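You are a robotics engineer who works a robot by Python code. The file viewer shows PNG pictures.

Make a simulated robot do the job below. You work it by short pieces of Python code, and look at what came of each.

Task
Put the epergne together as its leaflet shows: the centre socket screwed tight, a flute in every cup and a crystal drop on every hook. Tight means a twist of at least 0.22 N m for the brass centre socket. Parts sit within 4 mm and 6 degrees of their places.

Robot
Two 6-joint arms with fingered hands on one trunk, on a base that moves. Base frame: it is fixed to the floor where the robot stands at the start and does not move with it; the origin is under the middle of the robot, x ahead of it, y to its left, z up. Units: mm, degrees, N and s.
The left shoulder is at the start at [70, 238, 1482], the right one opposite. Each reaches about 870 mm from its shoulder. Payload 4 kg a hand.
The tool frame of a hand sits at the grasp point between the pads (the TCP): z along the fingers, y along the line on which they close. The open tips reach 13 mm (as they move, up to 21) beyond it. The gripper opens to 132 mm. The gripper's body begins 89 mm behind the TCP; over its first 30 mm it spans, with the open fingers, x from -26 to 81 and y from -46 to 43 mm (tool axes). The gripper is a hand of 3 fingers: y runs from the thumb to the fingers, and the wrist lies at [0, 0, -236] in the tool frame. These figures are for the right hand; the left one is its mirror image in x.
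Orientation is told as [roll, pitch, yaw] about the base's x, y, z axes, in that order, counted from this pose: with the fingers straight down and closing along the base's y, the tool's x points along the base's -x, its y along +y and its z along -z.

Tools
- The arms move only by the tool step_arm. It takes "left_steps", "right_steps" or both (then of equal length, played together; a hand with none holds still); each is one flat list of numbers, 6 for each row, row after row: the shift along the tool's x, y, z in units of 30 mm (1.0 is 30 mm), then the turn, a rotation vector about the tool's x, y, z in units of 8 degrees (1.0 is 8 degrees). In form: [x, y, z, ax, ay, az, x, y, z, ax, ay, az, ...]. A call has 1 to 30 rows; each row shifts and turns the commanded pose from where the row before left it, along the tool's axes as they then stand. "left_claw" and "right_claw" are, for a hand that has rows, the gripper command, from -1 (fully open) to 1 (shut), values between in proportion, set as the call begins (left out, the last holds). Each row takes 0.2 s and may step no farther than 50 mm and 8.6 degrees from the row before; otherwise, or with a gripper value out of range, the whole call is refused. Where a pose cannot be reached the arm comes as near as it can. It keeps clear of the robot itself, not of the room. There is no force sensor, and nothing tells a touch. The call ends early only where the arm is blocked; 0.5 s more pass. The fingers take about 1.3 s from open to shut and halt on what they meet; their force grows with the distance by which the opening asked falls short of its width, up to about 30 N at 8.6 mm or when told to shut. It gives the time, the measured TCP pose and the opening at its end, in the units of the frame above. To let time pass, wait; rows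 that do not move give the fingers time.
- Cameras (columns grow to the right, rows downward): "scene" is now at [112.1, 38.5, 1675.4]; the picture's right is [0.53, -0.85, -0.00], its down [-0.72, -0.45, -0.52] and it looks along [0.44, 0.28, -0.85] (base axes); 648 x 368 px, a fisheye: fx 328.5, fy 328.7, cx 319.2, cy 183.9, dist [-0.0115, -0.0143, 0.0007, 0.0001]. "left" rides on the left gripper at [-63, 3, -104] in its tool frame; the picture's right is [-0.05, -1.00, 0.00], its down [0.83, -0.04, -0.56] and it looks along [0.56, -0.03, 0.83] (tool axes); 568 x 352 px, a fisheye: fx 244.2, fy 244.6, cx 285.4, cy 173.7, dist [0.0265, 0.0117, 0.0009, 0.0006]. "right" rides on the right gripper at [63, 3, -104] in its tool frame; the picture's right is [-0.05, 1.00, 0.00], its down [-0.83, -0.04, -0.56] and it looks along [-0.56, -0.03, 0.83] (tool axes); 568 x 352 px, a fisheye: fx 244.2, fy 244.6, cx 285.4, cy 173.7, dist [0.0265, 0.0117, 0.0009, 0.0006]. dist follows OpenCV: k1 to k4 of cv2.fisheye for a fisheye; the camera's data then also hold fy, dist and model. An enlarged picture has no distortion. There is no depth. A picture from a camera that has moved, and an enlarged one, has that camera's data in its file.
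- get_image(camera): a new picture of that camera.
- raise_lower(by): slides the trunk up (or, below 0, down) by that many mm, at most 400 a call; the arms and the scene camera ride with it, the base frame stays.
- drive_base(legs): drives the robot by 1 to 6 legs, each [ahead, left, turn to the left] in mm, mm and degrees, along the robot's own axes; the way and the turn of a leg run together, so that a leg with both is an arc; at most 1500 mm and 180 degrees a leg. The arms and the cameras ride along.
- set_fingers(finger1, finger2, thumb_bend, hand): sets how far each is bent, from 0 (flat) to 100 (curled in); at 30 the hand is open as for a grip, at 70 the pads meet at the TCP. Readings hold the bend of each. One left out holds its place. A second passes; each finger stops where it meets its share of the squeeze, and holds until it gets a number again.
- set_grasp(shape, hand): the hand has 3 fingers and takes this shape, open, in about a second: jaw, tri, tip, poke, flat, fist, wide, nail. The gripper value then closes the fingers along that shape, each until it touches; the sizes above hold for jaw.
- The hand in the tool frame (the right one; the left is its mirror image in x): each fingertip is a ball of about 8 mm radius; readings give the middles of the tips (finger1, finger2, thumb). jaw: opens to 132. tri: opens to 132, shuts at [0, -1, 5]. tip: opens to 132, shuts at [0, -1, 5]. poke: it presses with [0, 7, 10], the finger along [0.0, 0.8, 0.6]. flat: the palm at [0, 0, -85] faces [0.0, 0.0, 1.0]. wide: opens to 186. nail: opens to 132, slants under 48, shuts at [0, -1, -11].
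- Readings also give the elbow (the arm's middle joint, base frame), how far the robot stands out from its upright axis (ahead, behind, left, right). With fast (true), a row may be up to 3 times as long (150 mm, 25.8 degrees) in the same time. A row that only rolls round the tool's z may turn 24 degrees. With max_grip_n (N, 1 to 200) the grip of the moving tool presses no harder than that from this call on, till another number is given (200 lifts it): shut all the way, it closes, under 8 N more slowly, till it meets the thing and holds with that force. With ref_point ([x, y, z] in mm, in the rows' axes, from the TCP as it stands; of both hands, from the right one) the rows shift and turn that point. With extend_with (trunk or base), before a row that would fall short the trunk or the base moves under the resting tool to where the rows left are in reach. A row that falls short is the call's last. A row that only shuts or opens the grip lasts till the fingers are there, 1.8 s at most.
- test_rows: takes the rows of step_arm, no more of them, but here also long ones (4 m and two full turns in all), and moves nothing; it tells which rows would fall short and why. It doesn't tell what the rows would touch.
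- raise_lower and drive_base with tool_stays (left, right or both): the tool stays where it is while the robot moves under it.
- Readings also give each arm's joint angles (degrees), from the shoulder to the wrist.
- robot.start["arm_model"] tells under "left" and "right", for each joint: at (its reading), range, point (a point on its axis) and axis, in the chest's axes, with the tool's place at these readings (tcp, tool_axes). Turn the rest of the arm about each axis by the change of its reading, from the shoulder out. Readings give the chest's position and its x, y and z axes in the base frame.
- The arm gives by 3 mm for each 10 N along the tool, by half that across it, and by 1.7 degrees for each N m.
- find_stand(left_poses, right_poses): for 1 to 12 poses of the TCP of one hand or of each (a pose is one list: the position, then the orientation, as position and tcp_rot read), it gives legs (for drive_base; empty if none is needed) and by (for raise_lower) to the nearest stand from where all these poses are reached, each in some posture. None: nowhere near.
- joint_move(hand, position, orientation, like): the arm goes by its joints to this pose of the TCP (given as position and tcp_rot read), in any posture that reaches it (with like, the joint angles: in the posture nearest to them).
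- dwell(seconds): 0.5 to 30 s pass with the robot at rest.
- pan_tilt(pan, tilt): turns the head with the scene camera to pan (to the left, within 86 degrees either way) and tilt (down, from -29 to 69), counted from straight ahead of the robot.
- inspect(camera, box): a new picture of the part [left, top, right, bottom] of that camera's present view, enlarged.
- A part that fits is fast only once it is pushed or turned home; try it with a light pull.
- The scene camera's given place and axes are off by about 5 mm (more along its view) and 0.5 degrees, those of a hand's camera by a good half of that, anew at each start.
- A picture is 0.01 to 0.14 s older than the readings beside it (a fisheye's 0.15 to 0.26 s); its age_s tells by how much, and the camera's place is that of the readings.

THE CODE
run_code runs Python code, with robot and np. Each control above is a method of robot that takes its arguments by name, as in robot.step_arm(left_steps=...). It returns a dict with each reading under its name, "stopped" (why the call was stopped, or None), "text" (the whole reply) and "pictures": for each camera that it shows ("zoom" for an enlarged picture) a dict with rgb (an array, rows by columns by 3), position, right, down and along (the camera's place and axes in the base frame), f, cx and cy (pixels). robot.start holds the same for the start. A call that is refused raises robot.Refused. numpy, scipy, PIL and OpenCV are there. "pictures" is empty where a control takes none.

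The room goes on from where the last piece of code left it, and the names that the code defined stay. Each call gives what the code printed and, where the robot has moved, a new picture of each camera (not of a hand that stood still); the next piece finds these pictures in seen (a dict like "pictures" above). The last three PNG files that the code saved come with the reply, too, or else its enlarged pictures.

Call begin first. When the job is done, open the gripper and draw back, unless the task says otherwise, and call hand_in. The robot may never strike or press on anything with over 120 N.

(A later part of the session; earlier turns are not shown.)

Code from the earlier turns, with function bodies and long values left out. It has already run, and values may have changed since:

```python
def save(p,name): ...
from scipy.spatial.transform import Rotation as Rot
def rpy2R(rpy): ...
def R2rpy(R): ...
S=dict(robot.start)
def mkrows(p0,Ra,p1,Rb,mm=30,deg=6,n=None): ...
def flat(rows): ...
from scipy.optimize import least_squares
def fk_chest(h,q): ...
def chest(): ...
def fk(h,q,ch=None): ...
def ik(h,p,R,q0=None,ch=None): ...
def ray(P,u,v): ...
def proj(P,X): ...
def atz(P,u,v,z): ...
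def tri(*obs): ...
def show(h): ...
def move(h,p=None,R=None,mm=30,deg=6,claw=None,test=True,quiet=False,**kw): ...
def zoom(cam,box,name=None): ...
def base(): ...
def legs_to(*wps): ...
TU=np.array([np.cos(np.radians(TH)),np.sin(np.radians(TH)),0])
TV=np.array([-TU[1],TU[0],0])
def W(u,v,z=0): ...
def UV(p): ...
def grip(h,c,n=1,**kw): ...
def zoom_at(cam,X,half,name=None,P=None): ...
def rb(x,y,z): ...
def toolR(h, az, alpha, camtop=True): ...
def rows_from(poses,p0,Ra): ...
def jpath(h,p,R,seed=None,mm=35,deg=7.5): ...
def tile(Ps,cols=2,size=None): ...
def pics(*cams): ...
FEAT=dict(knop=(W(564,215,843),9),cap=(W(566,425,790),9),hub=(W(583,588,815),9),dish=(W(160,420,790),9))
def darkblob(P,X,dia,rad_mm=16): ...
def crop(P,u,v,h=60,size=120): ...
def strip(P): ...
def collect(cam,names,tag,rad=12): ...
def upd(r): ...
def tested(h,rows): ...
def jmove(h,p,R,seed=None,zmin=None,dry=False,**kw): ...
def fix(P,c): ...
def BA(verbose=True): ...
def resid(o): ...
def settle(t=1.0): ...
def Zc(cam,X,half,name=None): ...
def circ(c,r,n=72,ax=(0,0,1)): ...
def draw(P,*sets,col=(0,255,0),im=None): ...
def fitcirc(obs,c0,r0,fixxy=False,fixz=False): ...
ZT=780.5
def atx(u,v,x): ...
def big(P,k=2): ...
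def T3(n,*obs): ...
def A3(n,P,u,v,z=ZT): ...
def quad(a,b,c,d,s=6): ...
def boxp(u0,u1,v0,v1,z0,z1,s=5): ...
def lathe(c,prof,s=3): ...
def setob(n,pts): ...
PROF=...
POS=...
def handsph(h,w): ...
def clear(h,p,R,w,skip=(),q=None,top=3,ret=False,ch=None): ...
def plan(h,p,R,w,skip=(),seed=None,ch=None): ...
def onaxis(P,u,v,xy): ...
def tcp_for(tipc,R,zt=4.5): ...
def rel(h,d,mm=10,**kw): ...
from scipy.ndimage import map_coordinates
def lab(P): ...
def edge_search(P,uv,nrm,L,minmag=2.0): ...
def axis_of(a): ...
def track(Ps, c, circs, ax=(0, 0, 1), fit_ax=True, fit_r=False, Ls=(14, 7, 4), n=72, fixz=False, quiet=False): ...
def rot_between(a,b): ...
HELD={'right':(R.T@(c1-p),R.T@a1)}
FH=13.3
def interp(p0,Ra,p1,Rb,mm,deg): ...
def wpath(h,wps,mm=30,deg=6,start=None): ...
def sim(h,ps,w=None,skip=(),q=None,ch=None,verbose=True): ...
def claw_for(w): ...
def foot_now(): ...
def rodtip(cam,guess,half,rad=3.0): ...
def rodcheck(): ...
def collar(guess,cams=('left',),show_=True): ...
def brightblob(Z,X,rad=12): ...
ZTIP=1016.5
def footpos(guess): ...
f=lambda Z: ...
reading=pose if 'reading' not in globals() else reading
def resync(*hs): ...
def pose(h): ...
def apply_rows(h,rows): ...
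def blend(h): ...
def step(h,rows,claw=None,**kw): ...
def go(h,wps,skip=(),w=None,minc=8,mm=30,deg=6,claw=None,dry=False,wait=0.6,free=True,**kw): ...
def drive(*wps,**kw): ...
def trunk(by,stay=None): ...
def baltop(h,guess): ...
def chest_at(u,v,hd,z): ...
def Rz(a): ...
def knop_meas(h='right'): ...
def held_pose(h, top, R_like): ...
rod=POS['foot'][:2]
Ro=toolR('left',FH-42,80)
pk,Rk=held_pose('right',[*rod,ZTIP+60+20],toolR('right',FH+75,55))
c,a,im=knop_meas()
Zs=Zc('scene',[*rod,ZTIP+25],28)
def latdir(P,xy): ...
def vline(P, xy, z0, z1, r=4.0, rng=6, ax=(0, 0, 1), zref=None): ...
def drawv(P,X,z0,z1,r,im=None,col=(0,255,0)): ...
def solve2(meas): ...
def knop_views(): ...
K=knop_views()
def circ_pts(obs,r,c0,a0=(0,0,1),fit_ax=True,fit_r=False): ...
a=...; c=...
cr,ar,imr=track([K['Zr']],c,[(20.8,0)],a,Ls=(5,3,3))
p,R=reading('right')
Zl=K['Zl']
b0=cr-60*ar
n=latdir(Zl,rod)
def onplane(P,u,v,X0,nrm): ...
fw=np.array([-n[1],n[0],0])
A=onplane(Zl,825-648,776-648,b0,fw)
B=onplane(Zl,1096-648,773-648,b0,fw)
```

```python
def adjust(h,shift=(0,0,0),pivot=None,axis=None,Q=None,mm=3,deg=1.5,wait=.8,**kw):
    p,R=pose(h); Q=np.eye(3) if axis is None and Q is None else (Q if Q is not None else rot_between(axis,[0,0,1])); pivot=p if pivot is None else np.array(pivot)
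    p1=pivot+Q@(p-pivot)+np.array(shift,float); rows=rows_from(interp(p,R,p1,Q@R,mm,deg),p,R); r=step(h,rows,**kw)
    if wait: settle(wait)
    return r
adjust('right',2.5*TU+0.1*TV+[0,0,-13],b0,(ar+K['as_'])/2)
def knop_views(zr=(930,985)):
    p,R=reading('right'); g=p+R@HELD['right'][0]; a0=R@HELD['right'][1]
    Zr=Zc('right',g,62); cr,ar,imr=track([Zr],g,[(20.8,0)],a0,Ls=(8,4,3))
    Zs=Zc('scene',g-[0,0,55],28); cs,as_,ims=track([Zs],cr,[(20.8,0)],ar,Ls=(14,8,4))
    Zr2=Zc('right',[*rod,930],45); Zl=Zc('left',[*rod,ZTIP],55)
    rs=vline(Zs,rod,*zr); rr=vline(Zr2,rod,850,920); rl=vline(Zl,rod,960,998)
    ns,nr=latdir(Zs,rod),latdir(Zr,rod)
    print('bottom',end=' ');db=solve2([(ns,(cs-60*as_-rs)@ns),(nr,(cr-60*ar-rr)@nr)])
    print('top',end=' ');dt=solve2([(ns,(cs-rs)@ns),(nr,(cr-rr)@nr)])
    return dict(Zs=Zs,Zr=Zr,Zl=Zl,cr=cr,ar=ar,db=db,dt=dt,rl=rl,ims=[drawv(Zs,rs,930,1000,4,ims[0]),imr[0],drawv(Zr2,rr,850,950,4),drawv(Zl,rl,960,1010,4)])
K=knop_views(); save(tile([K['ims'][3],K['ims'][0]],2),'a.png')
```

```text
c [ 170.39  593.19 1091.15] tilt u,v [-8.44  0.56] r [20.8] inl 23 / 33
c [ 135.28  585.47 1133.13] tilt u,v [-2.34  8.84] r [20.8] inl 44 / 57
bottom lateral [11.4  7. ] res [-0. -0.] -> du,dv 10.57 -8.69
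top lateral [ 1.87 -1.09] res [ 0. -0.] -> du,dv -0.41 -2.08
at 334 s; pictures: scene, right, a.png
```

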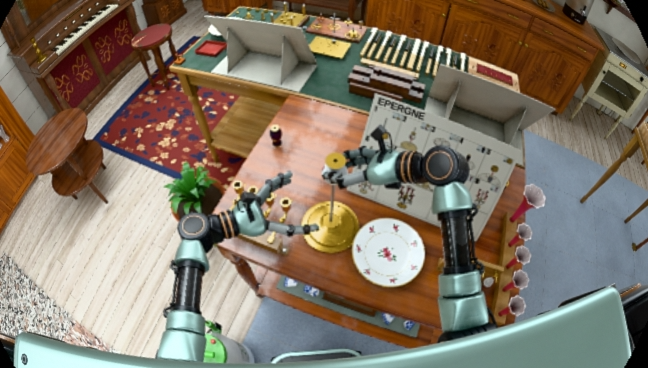

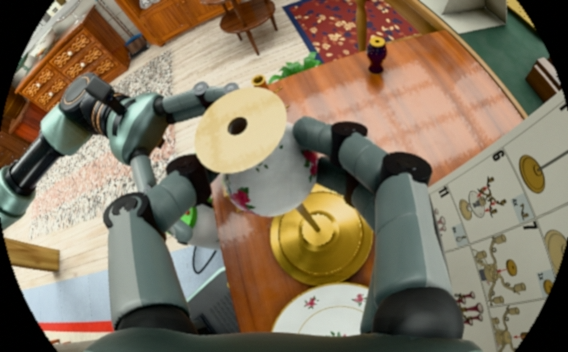

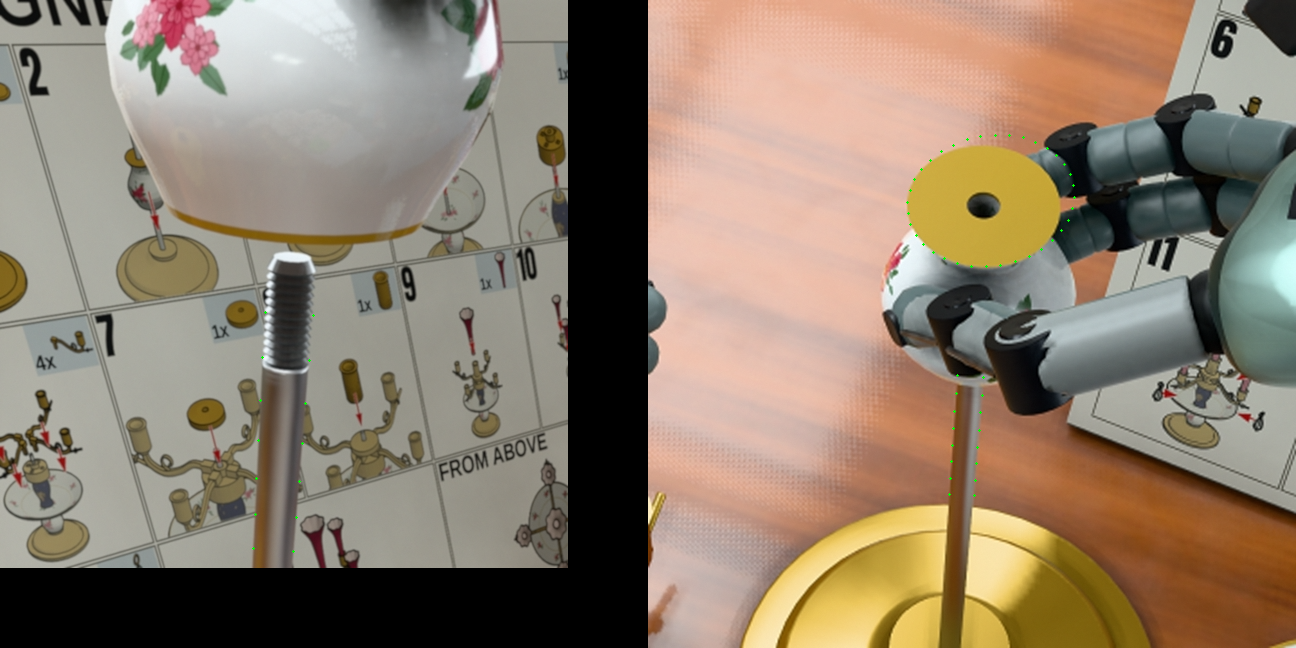

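```python
def campose(h):
    P=robot.get_image(camera=h)['pictures'][h]; M=np.column_stack([P['right'],P['down'],P['along']]); U,_,Vt=np.linalg.svd(M); return np.array(P['position']),U@Vt
pL,RL=pose('left')
for i,dv in enumerate([0,5,-5,5,-5,20,-20,0]):
    rel('left',[0,0,dv] if dv else [0,0,1e-6]); settle(.8)
    c,M=campose('left'); p,R=reading('left'); pc,Rc=pose('left'); pf,Rf,_=fk('left',S['left_joint angles'])
    Z=Zc('left',[*rod,ZTIP],55); x=vline(Z,rod,960,998)
    print('cam-cmd',Rc.T@(c-pc),np.degrees(Rot.from_matrix(Rc.T@M).as_rotvec()),'| read-cmd',Rc.T@(p-pc),np.degrees(Rot.from_matrix(Rc.T@R).as_rotvec()),'| rod',((x[:2]-rod)@latdir(Z,rod)[:2]).round(2))
save(Z,'a.png')
```

```text
cam-cmd [ -63.13    4.2  -104.7 ] [-25.92  27.19 -90.08] | read-cmd [-0.42  0.98 -0.35] [-0.1  -0.15  0.02] | rod 1.25
cam-cmd [ -63.23    3.31 -104.68] [-25.85  27.16 -90.07] | read-cmd [ 0.72 -0.77 -0.45] [ 0.1  -0.05  0.02] | rod 1.45
cam-cmd [ -63.65    2.26 -105.22] [-25.98  27.15 -90.13] | read-cmd [-0.65 -0.48 -0.16] [-0.1   0.05  0.02] | rod 1.95
cam-cmd [ -62.15    3.67 -104.46] [-25.96  27.05 -90.02] | read-cmd [-0.04 -0.09 -0.16] [-0.3  -0.05 -0.02] | rod 0.7
cam-cmd [ -64.4     3.25 -102.66] [-26.03  27.1  -90.03] | read-cmd [-0.8   0.28  1.24] [-0.    0.05  0.02] | rod 0.75
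cam-cmd [ -63.66    1.44 -105.69] [-25.95  27.14 -90.07] | read-cmd [-1.45 -1.02 -0.23] [-0.1   0.05  0.  ] | rod 1.7
cam-cmd [ -63.45    1.19 -104.01] [-25.99  27.14 -90.04] | read-cmd [-2.14 -2.68  0.8 ] [-0.2  -0.05 -0.  ] | rod 1.6
cam-cmd [ -63.35    1.19 -103.99] [-25.99  27.14 -90.04] | read-cmd [-2.14 -2.68  0.8 ] [-0.1  -0.05 -0.  ] | rod 1.5
at 345 s; pictures: scene, left, a.png
```

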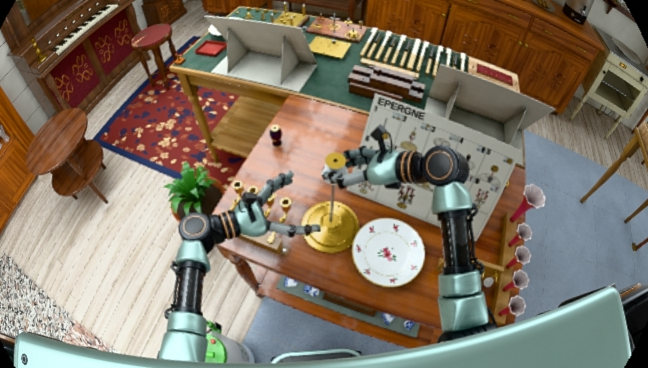

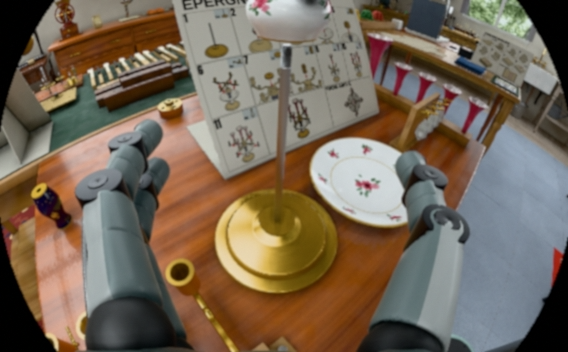

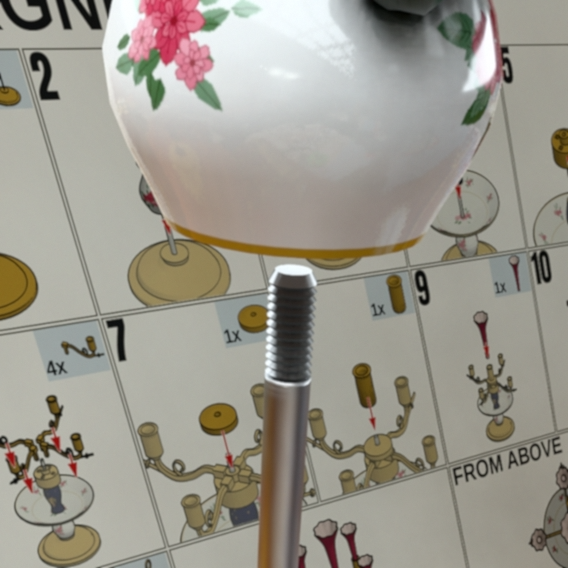

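```python
def camM(P): return np.column_stack([P['right'],P['down'],P['along']])
HC={}
def hc_set(h,P,c,a): M=camM(P); HC[h]=(M.T@(c-P['position']),M.T@a)
def hc_get(h,P): M=camM(P); return P['position']+M@HC[h][0],M@HC[h][1]
def cam(c): return fix(robot.get_image(camera=c)['pictures'][c],c)
MR={'left':Rot.from_rotvec(np.radians([-25.93,27.14,-90.06])).as_matrix()}; 
c_,M_=campose('right'); MR['right']=reading('right')[1].T@M_
MP={'left':np.array([-63.,3,-104.3]),'right':np.array([63.,3,-104.3])}
def cam_for(h,p,R):
    M=R@MR[h]; return fix(dict(position=p+R@MP[h],right=M[:,0],down=M[:,1],along=M[:,2]),h)
def held_tool(h):
    return hc_get(h,cam_for(h,np.zeros(3),np.eye(3)))
Pr=cam('right'); g=reading('right')[0]+reading('right')[1]@HELD['right'][0]; Zr=Zc('right',g,62); 
hb=darkblob(Zr,g,9,6); o,d_=ray(Zr,hb[0],hb[1]); g=o+d_*np.linalg.norm(g-o)
cr,ar,imr=track([Zr],g,[(20.8,0)],reading('right')[1]@HELD['right'][1],Ls=(10,5,3,3)); hc_set('right',Zr,cr,ar); print(held_tool('right'))
def knop_views(zr=(930,985)):
    g,a0=hc_get('right',cam('right'))
    Zr=Zc('right',g,62); cr,ar,imr=track([Zr],g,[(20.8,0)],a0,Ls=(8,4,3)); hc_set('right',Zr,cr,ar)
    Zs=Zc('scene',g-[0,0,55],28); cs,as_,ims=track([Zs],cr,[(20.8,0)],ar,Ls=(14,8,4))
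    Zr2=Zc('right',[*rod,930],45); Zl=Zc('left',[*rod,ZTIP],55)
    rs=vline(Zs,rod,*zr); rr=vline(Zr2,rod,850,920); rl=vline(Zl,rod,960,998)
    ns,nr=latdir(Zs,rod),latdir(Zr,rod)
    print('bottom',end=' ');db=solve2([(ns,(cs-60*as_-rs)@ns),(nr,(cr-60*ar-rr)@nr)])
    print('top',end=' ');dt=solve2([(ns,(cs-rs)@ns),(nr,(cr-rr)@nr)])
    return dict(Zs=Zs,Zr=Zr,Zl=Zl,cr=cr,ar=ar,db=db,dt=dt,rl=rl,ims=[drawv(Zs,rs,930,1000,4,ims[0]),imr[0],drawv(Zr2,rr,850,950,4),drawv(Zl,rl,960,1010,4)])
K=knop_views(); save(tile(K['ims'],4,400),'a.png')
Zl=K['Zl']; n=latdir(Zl,rod); fw=np.array([-n[1],n[0],0]); b0=K['cr']-60*K['ar']
A=onplane(Zl,171,232,b0,fw); B=onplane(Zl,421,241,b0,fw); print('left cam lateral',((A+B)/2-K['rl'])@n,'pred',K['db']@n,'gap',(A+B)[2]/2-onplane(Zl,292,268,b0,fw)[2])
```

```text
c [ 169.24  598.73 1084.73] tilt u,v [-0.34  0.37] r [20.8] inl 71 / 72
(array([ 23.37, -16.12, -12.89]), array([ 0.82, -0.21, -0.53]))
c [ 169.25  598.69 1084.76] tilt u,v [-0.37  0.37] r [20.8] inl 72 / 72
c [ 167.04  596.84 1087.24] tilt u,v [-0.44  0.16] r [20.8] inl 72 / 72
bottom lateral [ 0.57 -0.06] res [-0.  0.] -> du,dv 0.13 -0.55
top lateral [ 0.26 -0.29] res [-0.  0.] -> du,dv -0.19 -0.33
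left cam lateral 0.21649325497282565 pred 0.32000359139771284 gap 4.4429094796265645
at 345 s; pictures: a.png
```

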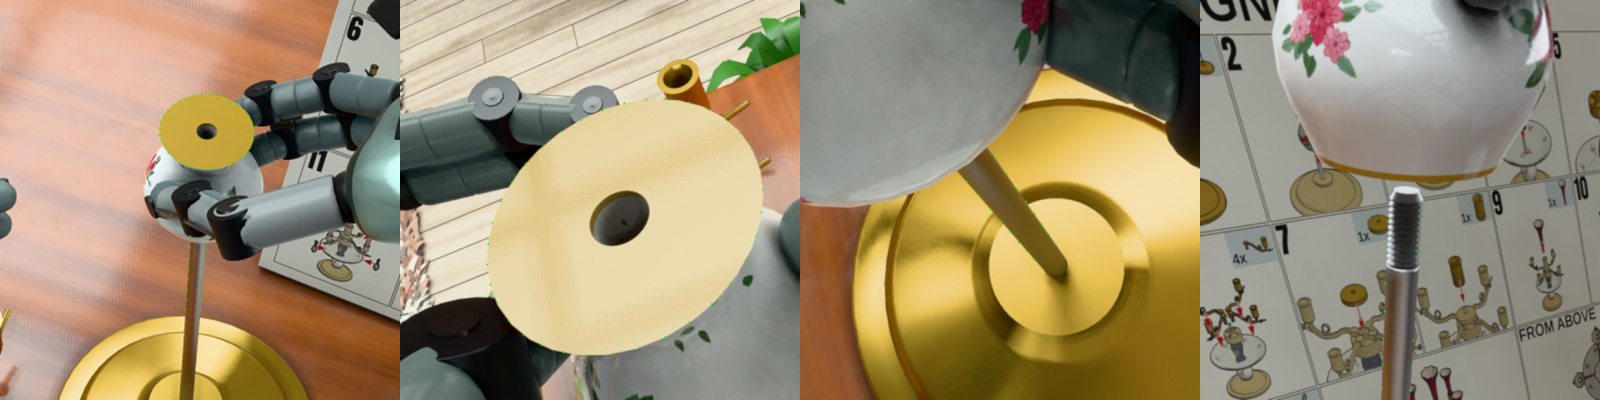

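```python
adjust('right',0.45*TV); adjust('right',[0,0,-14],mm=1.5); print(reading('right')[0]-pose('right')[0],S['right_fingertips'])
K=knop_views(zr=(920,965)); print(held_tool('right')); save(tile(K['ims'],4,400),'a.png')
```

```text
[-0.12  0.92 -0.28] [[11.8, 14.3, 4.1], [-11.9, 22.6, 4.6], [0.1, -36.9, 3.8]]
c [ 168.66  598.1  1069.  ] tilt u,v [-0.2   0.77] r [20.8] inl 70 / 72
c [ 166.52  598.17 1073.17] tilt u,v [-0.26  0.68] r [20.8] inl 72 / 72
bottom lateral [-0.3   0.09] res [0. 0.] -> du,dv -0.02 0.31
top lateral [-1.06  0.15] res [ 0. -0.] -> du,dv -0.21 1.05
(array([ 23.48, -16.07, -12.79]), array([ 0.82, -0.21, -0.53]))
at 350 s; pictures: scene, right, a.png
```

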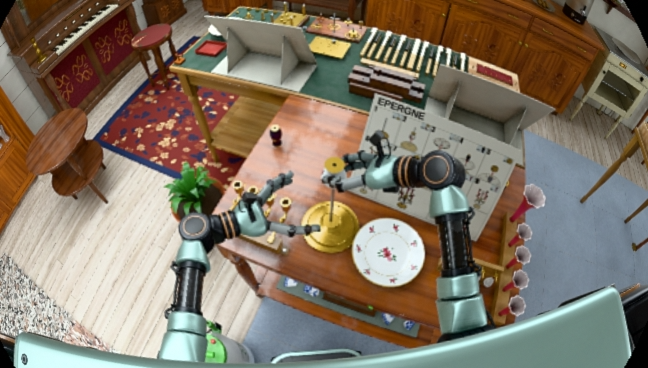

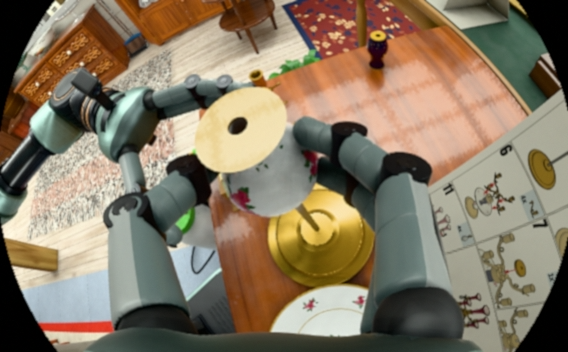

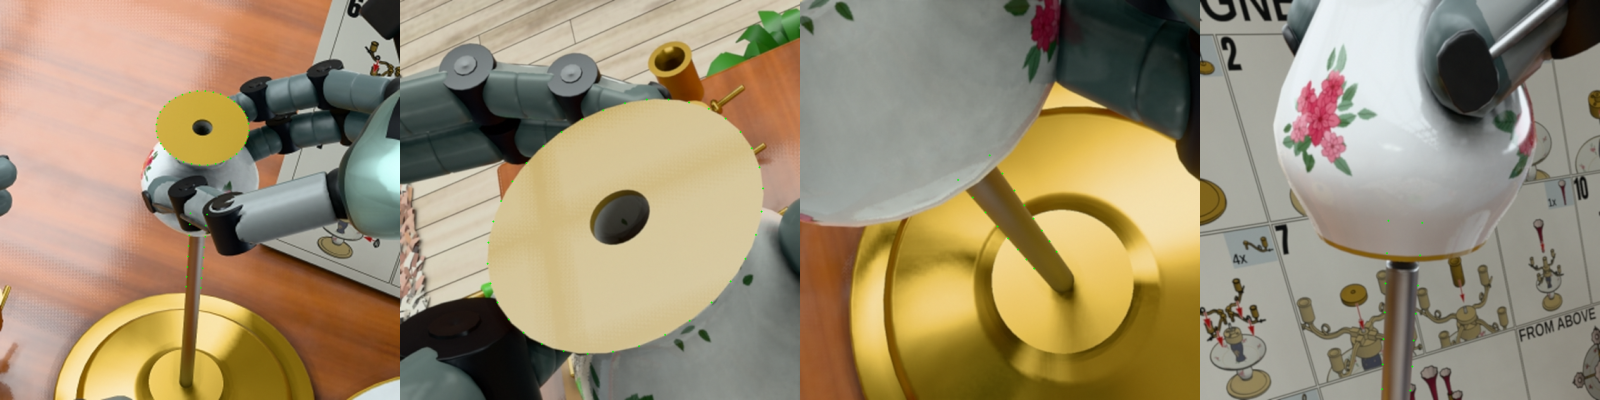

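```python
adjust('right',-0.2*TV+[0,0,-38],K['cr']-60*K['ar'],K['ar'],mm=3)
K=knop_views(zr=(900,935)); print(reading('right')[0]-pose('right')[0],held_tool('right'))
if np.linalg.norm(K['dt'])<1.2:
    adjust('right',-K['dt']*.7+[0,0,-26],mm=2); print(reading('right')[0]-pose('right')[0],S['right_fingertips'])
g,a0=hc_get('right',cam('right')); save(tile([Zc('right',g,62),Zc('scene',g-[0,0,55],28)],2),'a.png')
```

```text
c [ 168.37  598.42 1031.85] tilt u,v [0.39 0.17] r [20.8] inl 71 / 72
c [ 167.18  597.25 1036.38] tilt u,v [ 0.27 -0.23] r [20.8] inl 72 / 72
bottom lateral [-0.25  0.38] res [ 0. -0.] -> du,dv 0.28 0.35
top lateral [0.07 0.83] res [-0. -0.] -> du,dv 0.81 0.18
[0.33 0.69 1.09] (array([ 23.34, -16.07, -12.79]), array([ 0.82, -0.21, -0.52]))
[ 1.06 -0.06  1.39] [[11.9, 13.1, 3.9], [-11.9, 22.6, 4.6], [0.1, -36.9, 3.8]]
at 357 s; pictures: scene, right, a.png
```

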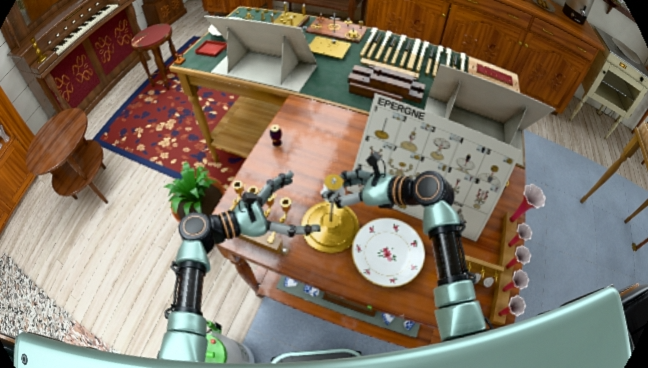

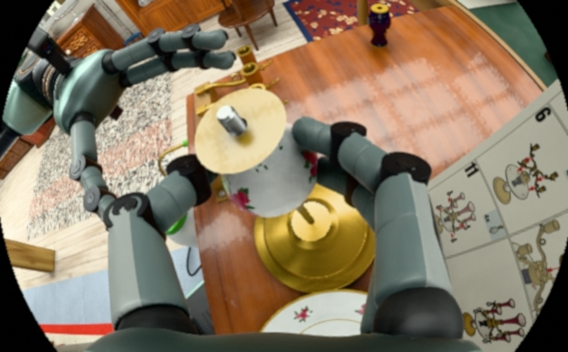

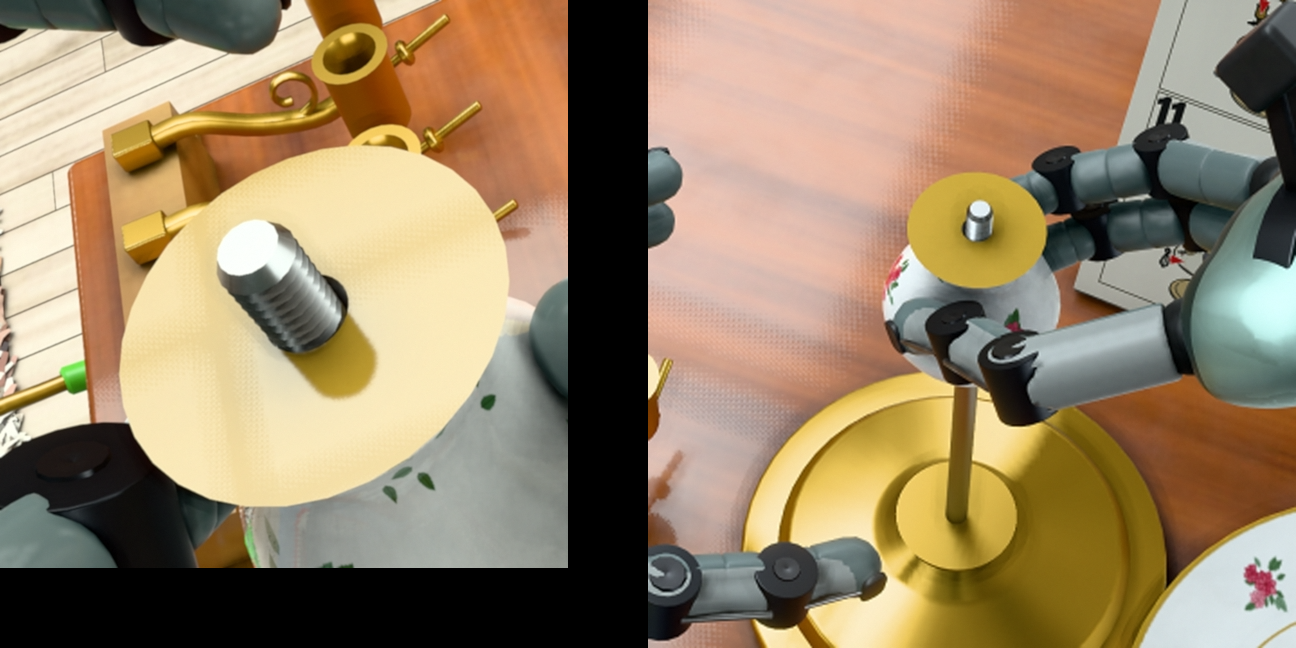

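```python
p,R=pose('right'); go('right',[(p+[0,0,-60],None)],skip=['foot'],mm=5,free=False); go('right',[(p+[0,0,-117],None)],skip=['foot'],mm=5,free=False)
g,a0=hc_get('right',cam('right')); print(UV(g)); save(tile([Zc('right',g,62),Zc('left',[*rod,840],45)],2),'a.png')
```

```text
sim right: n=12 ikerr 0.0 dq 2 qend [  2.   1.  84.  56. -60.  30.] j1min 1.0 [(99.2, 'dish', 'fbase'), (108.0, 'table', 'ftip'), (115.8, 'leaflet', 'fbase')]
right at [177.49 593.49 918.9 ] err [0.1 0.1 3.4] 0.1 w 40.2
sim right: n=12 ikerr 0.0 dq 2 qend [  5.   1.  70.  62. -54.  18.] j1min 1.0 [(49.1, 'dish', 'fbase'), (51.0, 'table', 'ftip'), (87.2, 'droprack', 'wrist')]
right at [177.24 594.16 861.4 ] err [-0.3  0.7  2.9] 0.2 w 40.2
[170.07 597.02 889.3 ]
at 364 s; pictures: scene, right, a.png
```

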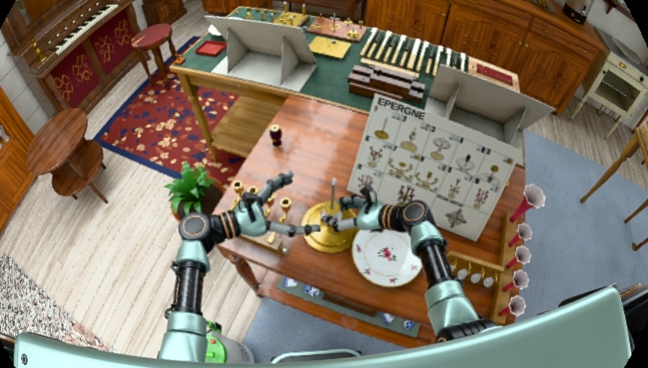

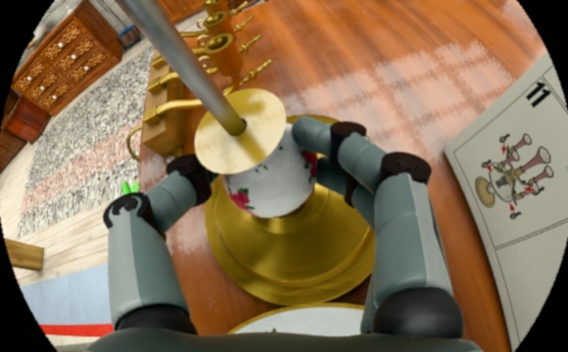

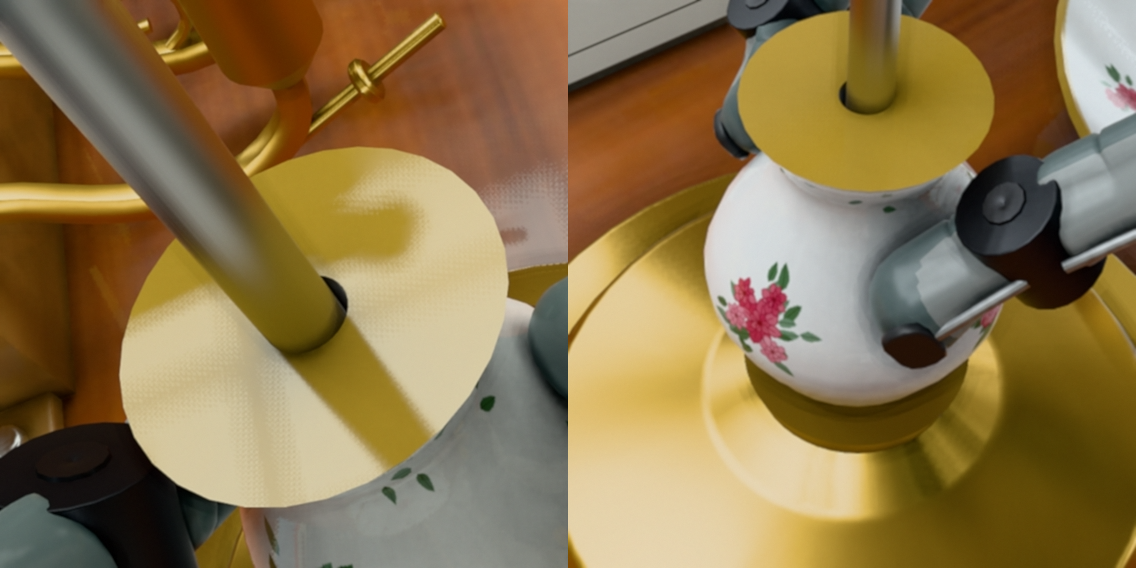

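```python
adjust('right',[0,0,-9]-0.7*TU,mm=1.5); g,a0=hc_get('right',cam('right')); print(UV(g))
grip('right',claw_for(80)); settle(.5)
p,R=pose('right'); hz=R[:,2].copy(); hz[2]=0; hz/=np.linalg.norm(hz)
setob('knop',lathe([*rod,820.5],PROF['knop']))
go('right',[(p-55*hz+[0,0,30],None,12)],w=80,minc=3)
Zs=Zc('scene',[*rod,860],25); Zl=Zc('left',[*rod,850],45); Zr=Zc('right',[*rod,870],62)
c,a,im=track([Zs,Zl,Zr],[*rod,880.5],[(20.8,0)],Ls=(14,8,4)); save(tile(im,3,450),'a.png')
```

```text
[169.24 598.19 880.13]
right width 80.0 bend [46.0, 46.0, 45.0] tips [[12.3, 48.0, 4.8], [-12.0, 47.5, 6.7], [-0.6, -50.4, 4.7]]
sim right: n=6 ikerr 0.0 dq 2 qend [ -2.   7.  81.  66. -57.  22.] j1min 1.0 [(7.3, 'knop', 'ttip'), (20.7, 'foot', 'ftip'), (41.0, 'dish', 'fbase')]
right at [170.46 540.69 882.4 ] err [-0.5  1.9  2.9] 0.2 w 80.7
c [168.53 598.46 880.41] tilt u,v [-0.03 -0.08] r [20.8] inl 133 / 150
at 371 s; pictures: scene, right, a.png
```

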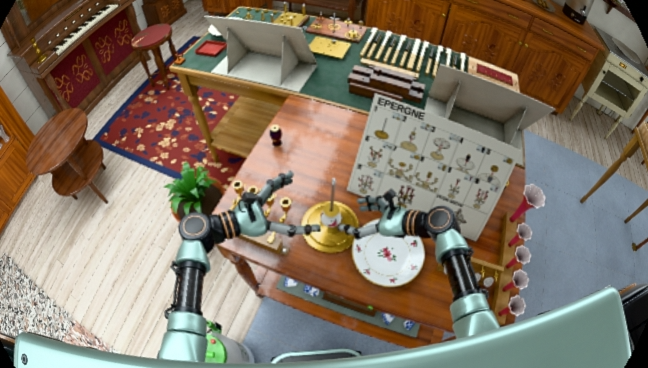

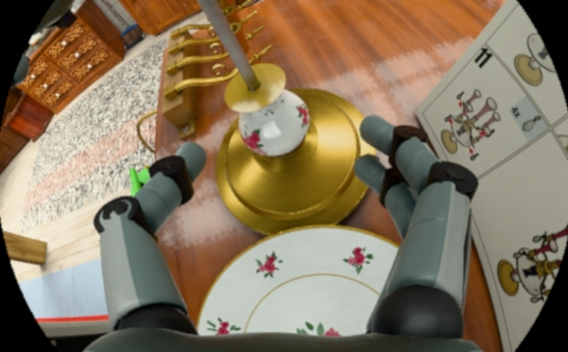

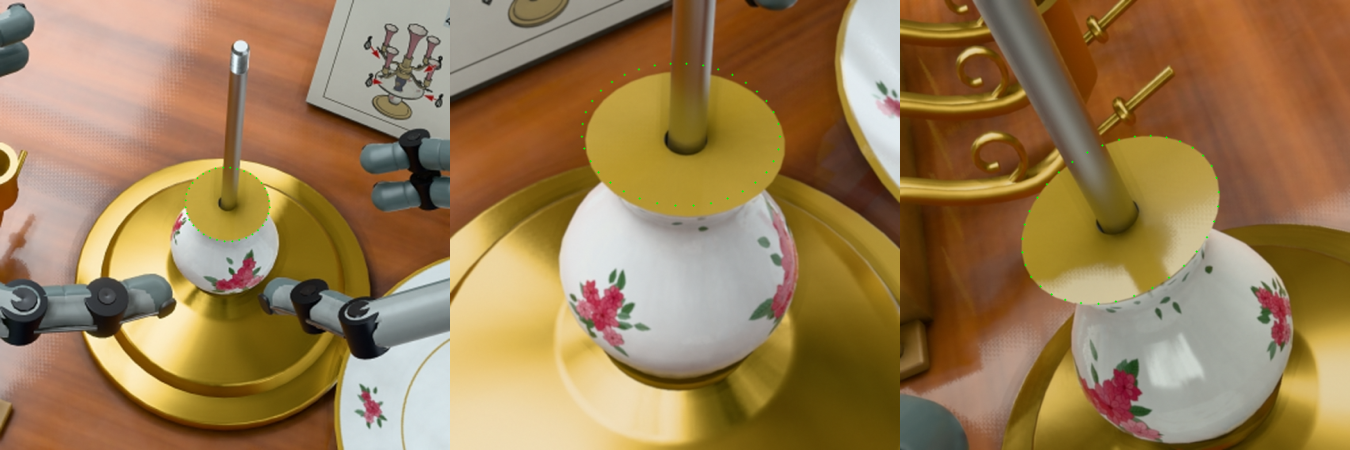

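```python
def downR(yaz):
    y=np.array([np.cos(np.radians(yaz)),np.sin(np.radians(yaz)),0]); z=np.array([0,0,-1.]); return np.column_stack([np.cross(y,z),y,z])
Rd=downR(FH)
p,R=pose('right')
go('right',[(p+[0,0,40]-30*TV,None),(W(190,424.5,930),Rd)],claw=claw_for(60),w=80)
d=FEAT['dish'][0]
Zs=Zc('scene',d+[0,0,15],45); Zr=Zc('right',d+[0,0,15],125)
c,a,im=track([Zs],d+[0,0,24],[(98,0)],fit_r=True,fit_ax=False,fixz=True,Ls=(10,5,3))
c2,a2,im2=track([Zr],d+[0,0,24],[(98,0)],fit_r=True,fit_ax=False,fixz=True,Ls=(10,5,3))
save(tile(im+im2,2),'a.png')
```

```text
sim right: n=13 ikerr 0.0 dq 7 qend [  11.   -1.   97.   -1. -107.   26.] j1min -1.0 [(50.8, 'knop', 'ttip'), (59.6, 'dish', 'ftip'), (60.9, 'foot', 'ttip')]
right at [191.29 425.81 930.9 ] err [1.  1.6 0.9] 0.2 w 59.7
c [144.85 423.81 809.45] tilt u,v [0. 0.] r [98.93] inl 62 / 69
c [144.31 422.97 809.45] tilt u,v [-0.  0.] r [99.] inl 65 / 69
at 375 s; pictures: scene, right, a.png
```

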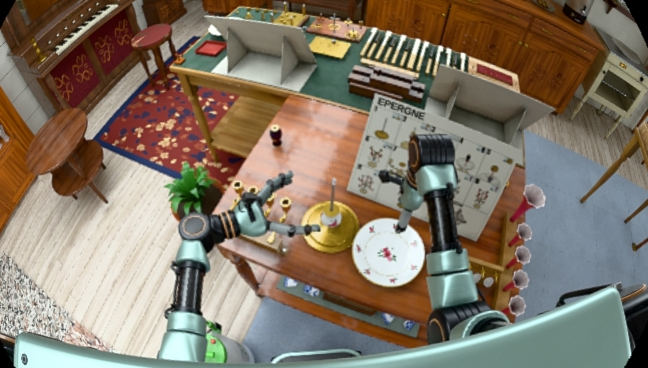

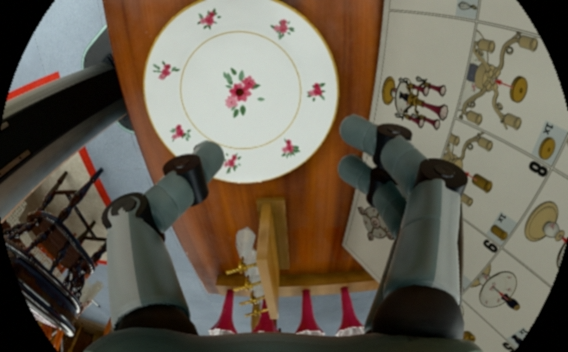

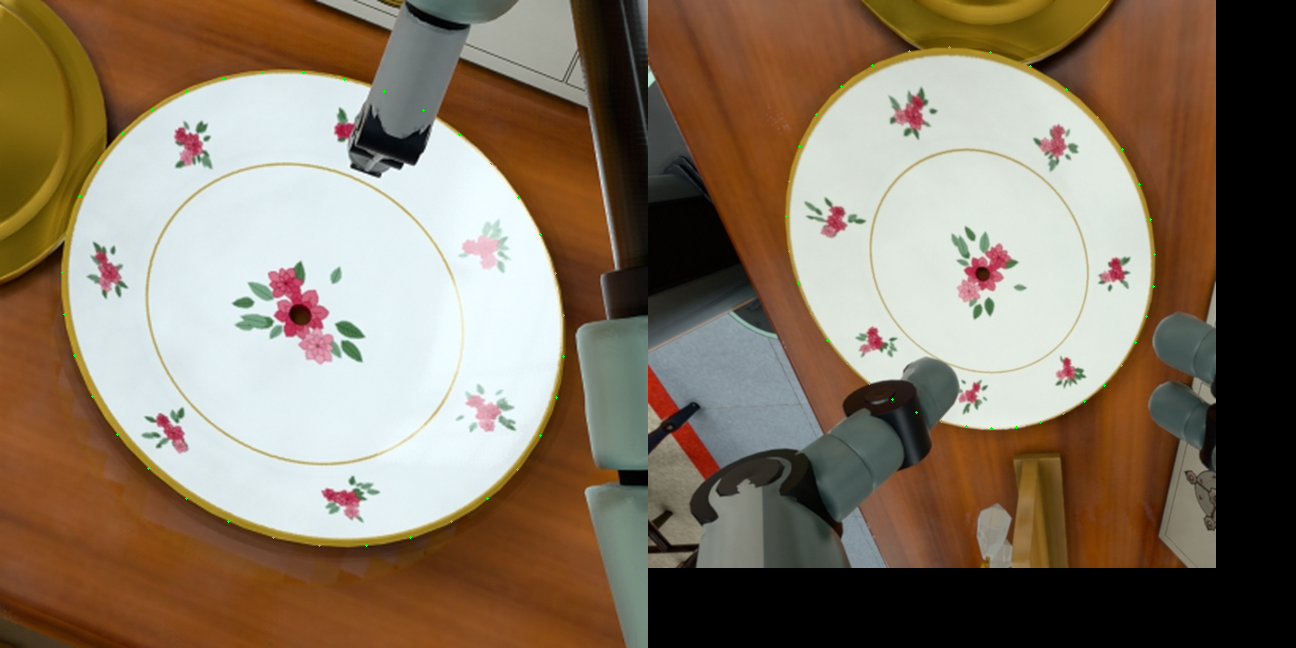

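```python
go('right',[(W(221,423.7,850),Rd),(W(221,423.7,812),Rd,8)],skip=['dish'],w=60)
go('right',[(W(180,423.7,812),Rd)],skip=['dish'],w=60,mm=3)
def dish_now(guess,cams=('scene',)):
    Zs=[Zc(c,guess+[0,0,15],48 if c=='scene' else 125) for c in cams]; b=darkblob(Zs[0],guess+[0,0,5],9,25); h=atz(Zs[0],b[0],b[1],785.5)
    c,a,im=track(Zs,[*h[:2],809.5],[(99,0)],Ls=(10,5,3)); print('hole',UV(h)); return h,c,a,im
h,c,a,im=dish_now(W(110,424,ZT)); save(im[0],'a.png')
```

```text
sim right: n=8 ikerr 0.0 dq 7 qend [ 16.   1.  69.   1. -84.  26.] j1min -1.0 [(18.0, 'table', 'ftip'), (28.6, 'leaflet', 'ftip'), (88.0, 'knop', 'cam')]
right at [219.46 423.27 811.8 ] err [-1.4 -0.8 -0.2] 0.2 w 59.7
sim right: n=14 ikerr 0.0 dq 1 qend [  8.  -2.  78.  -2. -86.  27.] j1min -2.0 [(18.0, 'table', 'ftip'), (31.4, 'leaflet', 'ftip'), (76.7, 'knop', 'cam')]
right at [181.94 424.53 812.6 ] err [1.7 1.3 0.6] 0.2 w 59.2
c [113.51 424.06 812.81] tilt u,v [ 0.59 -0.17] r [99.] inl 62 / 66
hole [114.97 423.88 785.5 ]
at 381 s; pictures: scene, right, a.png
```

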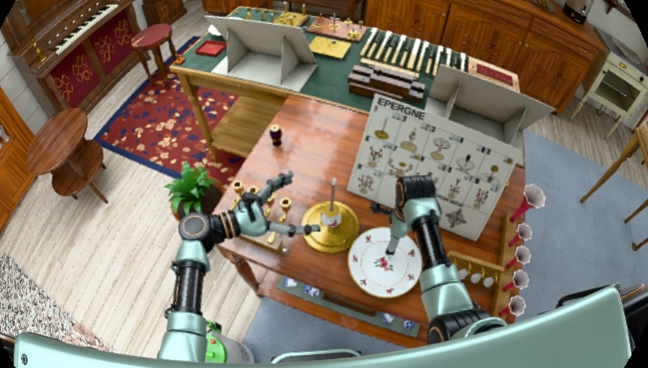

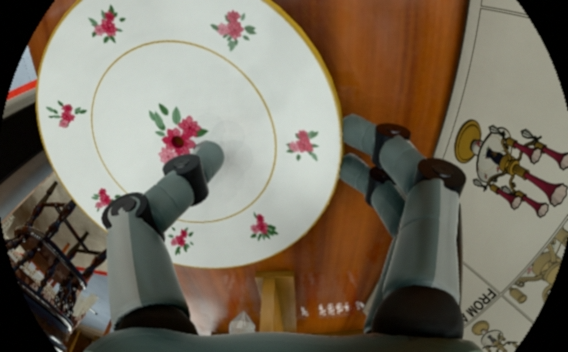

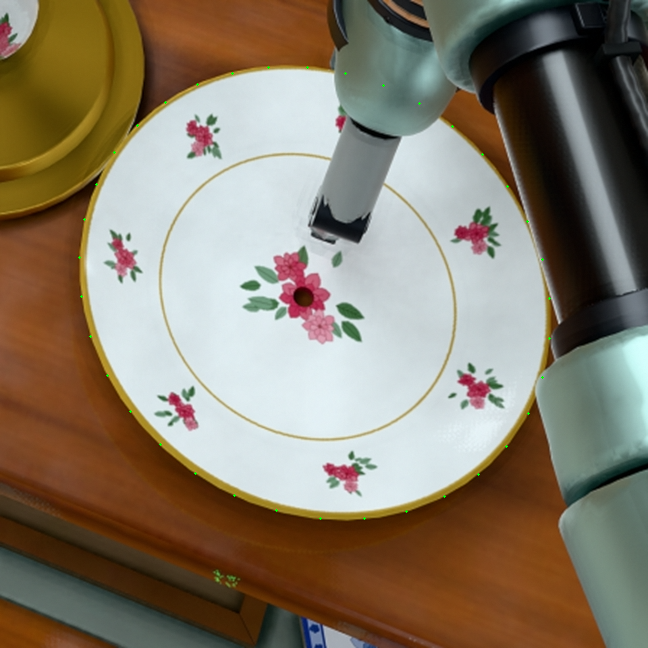

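```python
go('right',[(W(123,423.7,812),Rd)],skip=['dish'],w=60,mm=3)
go('right',[(W(129,423.7,812),Rd,3),(W(129,423.7,900),Rd),(W(140,330,1000),Rd)],skip=['dish'],w=60)
h,c,a,im=dish_now(W(58,424,ZT)); save(im[0],'a.png'); POS['dish']=np.array([*h[:2],ZT]); setob('dish',lathe(POS['dish'],PROF['dish']))
def rimR(h,az,beta):
    d=np.array([np.cos(np.radians(az)),np.sin(np.radians(az)),0]); b=np.radians(beta); Z=np.array([0,0,1.])
    z=d*np.cos(b)-Z*np.sin(b); y=d*np.sin(b)+Z*np.cos(b); return np.column_stack([np.cross(y,z),y,z])
RL,RR=rimR('left',FH-90,45),rimR('right',FH+90,45)
for cu,cz in((-350,1300),(-350,1380),(-420,1300)):
  ch=chest_at(cu,424,0,cz); print(cu,cz)
  for u,z in((58,810),(58,1050),(169,1050),(169,905)):
    plan('left',W(u,424+82,z),RL,36,skip=['dish'],seed=[0,10,0,100,40,-90,-90],ch=ch)
  plan('right',W(58,424-82,810),RR,36,skip=['dish'],seed=[0,10,0,100,40,-90,-90],ch=ch)
```

```text
sim right: n=20 ikerr 0.0 dq 1 qend [ -1.  -6.  89.  -6. -88.  27.] j1min -6.0 [(18.0, 'table', 'ftip'), (67.1, 'leaflet', 'ftip'), (75.8, 'knop', 'cam')]
right at [123.02 425.2  812.3 ] err [-0.3  1.5  0.3] 0.2 w 60.2
sim right: n=11 ikerr 11.3 dq 11 qend [  -3.   22.  123.   26. -115.   40.] j1min -7.0 [(18.1, 'table', 'ftip'), (75.8, 'foot', 'ftip'), (81.5, 'knop', 'cam')]
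Traceback (most recent call last):
  File "code79", line 3, in <module>
    go('right',[(W(129,423.7,812),Rd,3),(W(129,423.7,900),Rd),(W(140,330,1000),Rd)],skip=['dish'],w=60)
    ~~^^^^^^^^^^^^^^^^^^^^^^^^^^^^^^^^^^^^^^^^^^^^^^^^^^^^^^^^^^^^^^^^^^^^^^^^^^^^^^^^^^^^^^^^^^^^^^^^^
  File "code57", line 26, in go
    if e>3 or c<minc or dq>35: raise RuntimeError('path refused by my check')
                               ^^^^^^^^^^^^^^^^^^^^^^^^^^^^^^^^^^^^^^^^^^^^^^
RuntimeError: path refused by my check
at 386 s; pictures: scene, right
```

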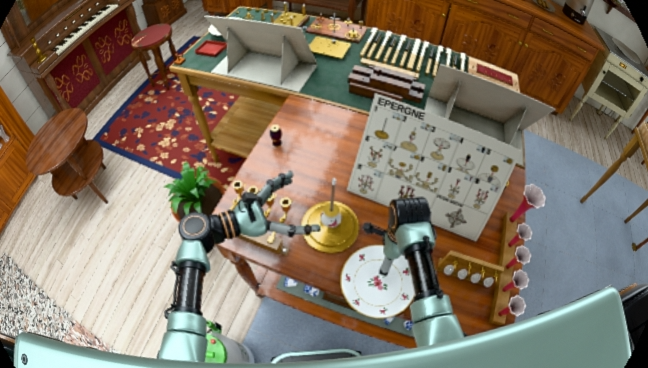

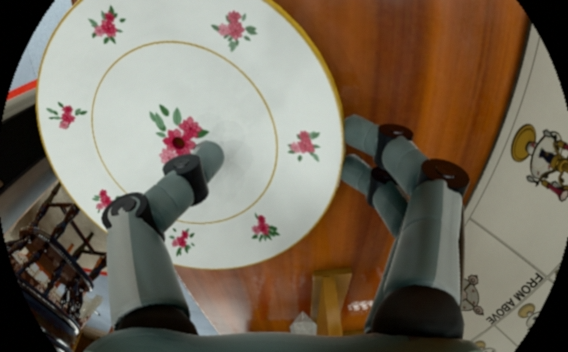

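```python
go('right',[(W(129,423.7,812),Rd,3),(W(129,423.7,900),Rd),(W(130,380,950),Rd)],skip=['dish'],w=60)
h,c,a,im=dish_now(W(58,424,ZT)); save(im[0],'a.png'); POS['dish']=np.array([*h[:2],ZT]); setob('dish',lathe(POS['dish'],PROF['dish']))
def rimR(h,az,beta):
    d=np.array([np.cos(np.radians(az)),np.sin(np.radians(az)),0]); b=np.radians(beta); Z=np.array([0,0,1.])
    z=d*np.cos(b)-Z*np.sin(b); y=d*np.sin(b)+Z*np.cos(b); return np.column_stack([np.cross(y,z),y,z])
RL,RR=rimR('left',FH-90,45),rimR('right',FH+90,45)
for cu,cz in((-350,1300),(-350,1380),(-420,1300)):
  ch=chest_at(cu,424,0,cz); print(cu,cz)
  for u,z in((58,810),(58,1050),(169,1050),(169,905)):
    plan('left',W(u,424+82,z),RL,36,skip=['dish'],seed=[0,10,0,100,40,-90,-90],ch=ch)
  plan('right',W(58,424-82,810),RR,36,skip=['dish'],seed=[0,10,0,100,40,-90,-90],ch=ch)
```

```text
sim right: n=9 ikerr 0.0 dq 6 qend [  -1.    2.  114.    2. -113.   27.] j1min -7.0 [(18.1, 'table', 'ftip'), (75.8, 'foot', 'ftip'), (81.5, 'knop', 'cam')]
right at [129.25 380.27 950.6 ] err [-0.8  0.1  0.6] 0.2 w 60.2
c [ 57.63 423.49 811.3 ] tilt u,v [0.99 0.19] r [99.] inl 69 / 72
hole [ 58.63 423.39 785.5 ]
-350 1300
ik 0.0 [ -1.27   2.25   0.    96.1   47.4  -93.3  -86.35] [(-0.3, 'table', 'tmid'), (19.6, 'foot', 'tbase'), (52.5, 'knop', 'flange')]
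ik 11.2 [  12.64    8.16    0.    124.74   64.96 -115.    -49.26] [(96.4, 'foot', 'tbase'), (166.4, 'knop', 'tbase'), (208.1, 'armrack', 'elbow')]
ik 4.7 [  29.75    2.99    0.     99.16   55.73 -115.    -59.68] [(9.8, 'foot', 'tbase'), (141.4, 'knop', 'tbase'), (177.4, 'armrack', 'elbow')]
ik 0.0 [  20.41    1.93    0.     86.01   48.16 -101.68  -78.24] [(-36.1, 'foot', 'flange'), (-3.6, 'knop', 'tbase'), (94.5, 'table', 'tmid')]
ik 0.0 [ -1.26   1.9    0.    96.16  46.96 -93.38 -86.33] [(-0.4, 'table', 'tmid'), (15.1, 'droprack', 'flange'), (48.8, 'flute0', 'wrist')]
-350 1380
ik 0.0 [  0.74   1.73   0.    79.27  47.21 -83.25 -97.26] [(-0.3, 'table', 'tmid'), (19.6, 'foot', 'tbase'), (52.5, 'knop', 'flange')]
ik 0.0 [   5.7     3.65    0.    118.27   54.06 -111.94  -63.29] [(96.4, 'foot', 'tbase'), (166.4, 'knop', 'tbase'), (213.8, 'armrack', 'tbase')]
ik 0.0 [  23.74    2.17    0.     93.31   50.58 -108.7   -69.97] [(9.8, 'foot', 'tbase'), (141.4, 'knop', 'tbase'), (208.4, 'arm0', 'tbase')]
ik 0.0 [ 19.33   1.62   0.    73.04  46.61 -92.06 -88.59] [(-36.1, 'foot', 'flange'), (-3.6, 'knop', 'tbase'), (94.5, 'table', 'tmid')]
ik 0.0 [  0.74   1.48   0.    79.34  46.86 -83.26 -97.18] [(-0.4, 'table', 'tmid'), (15.1, 'droprack', 'flange'), (48.8, 'flute0', 'wrist')]
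-420 1300
ik 0.0 [ 11.5    1.78   0.    80.97  46.83 -92.   -88.38] [(-0.3, 'table', 'tmid'), (19.6, 'foot', 'tbase'), (52.5, 'knop', 'flange')]
ik 9.9 [  22.92    4.76    0.    109.41   59.5  -115.    -55.7 ] [(96.4, 'foot', 'tbase'), (166.4, 'knop', 'tbase'), (213.8, 'armrack', 'tbase')]
ik 0.0 [  41.5     1.77    0.     79.28   51.07 -111.5   -67.3 ] [(9.8, 'foot', 'tbase'), (141.4, 'knop', 'tbase'), (208.4, 'arm0', 'tbase')]
ik 0.0 [ 34.13   1.49   0.    64.74  46.7  -96.76 -84.08] [(-36.1, 'foot', 'flange'), (-3.6, 'knop', 'tbase'), (94.5, 'table', 'tmid')]
ik 0.0 [ 11.51   1.5    0.    81.02  46.46 -92.03 -88.31] [(-0.4, 'table', 'tmid'), (15.1, 'droprack', 'flange'), (48.8, 'flute0', 'wrist')]
at 389 s; pictures: scene, right, a.png
```

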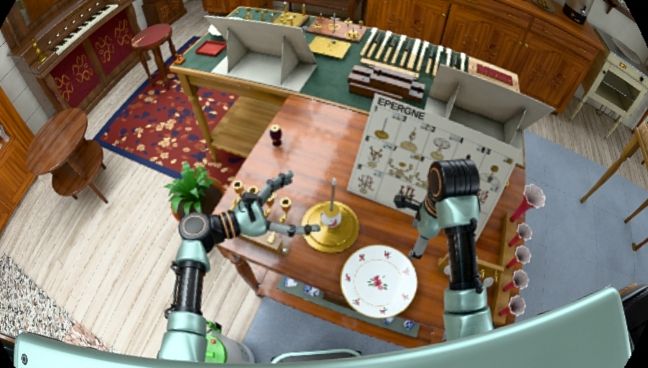

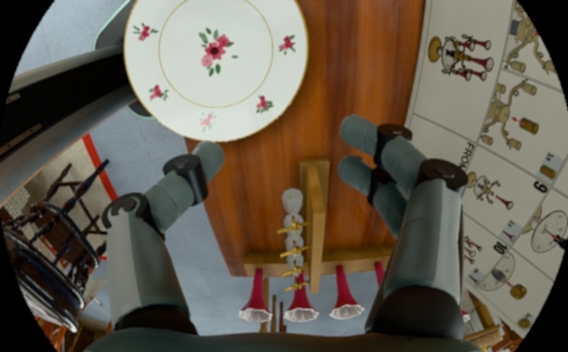

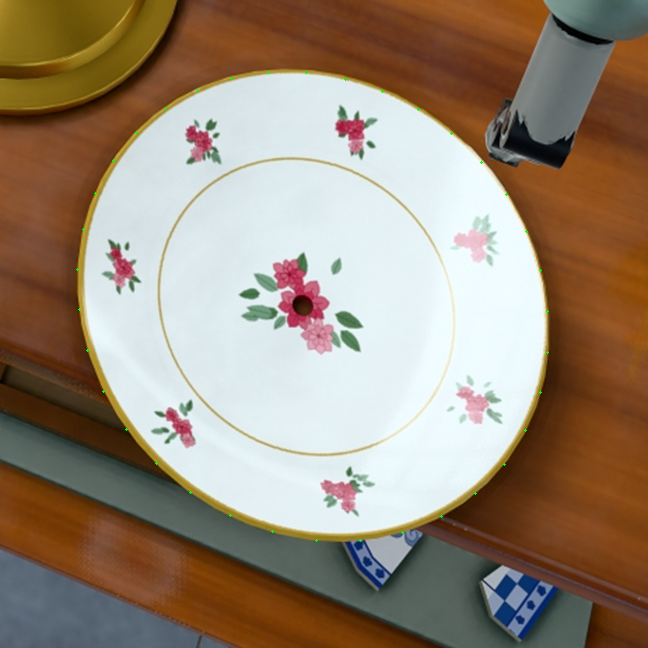

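```python
hd=base()[2]
def rbp(x,y,z): return rb(x,y,z)
go('right',[(rb(420,-200,940),downR(hd-26+60)),(rb(395,-150,940),rimR('right',hd+90,45))],claw=claw_for(36),w=60)
p,R=pose('left')
go('left',[(rb(430,150,960),toolR('left',hd-75,60)),(rb(395,150,940),rimR('left',hd-90,45))],claw=claw_for(36),w=60)
drive([*W(-340,423.5)[:2],13.3]); upd(robot.pan_tilt(pan=0,tilt=62))
trunk(-85)
```

```text
sim right: n=23 ikerr 0.0 dq 7 qend [ -4.  16. 101.  61. -92. -84.] j1min -8.0 [(97.5, 'droprack', 'tbase'), (97.8, 'foot', 'fbase'), (103.8, 'dish', 'tbase')]
right at [ 87.5  463.61 940.2 ] err [-1.   0.6  0.2] 0.2 w 36.0
sim left: n=23 ikerr 0.0 dq 6 qend [ -4.  16. 101.  61. -92. -84.] j1min -2.0 [(95.4, 'foot', 'ftip'), (102.3, 'arm0', 'ftip'), (105.4, 'arm1', 'ftip')]
left at [-46.3  730.03 942.  ] err [-0.5 -1.4  2. ] 0.4 w 36.3
base [-343.33  429.81] 0.5 t 402.9
chest z 1324.2 L [ 50.87 575.12 856.6 ] R [ 52.27 275.88 855.3 ]
at 406 s; pictures: scene, right, left
```

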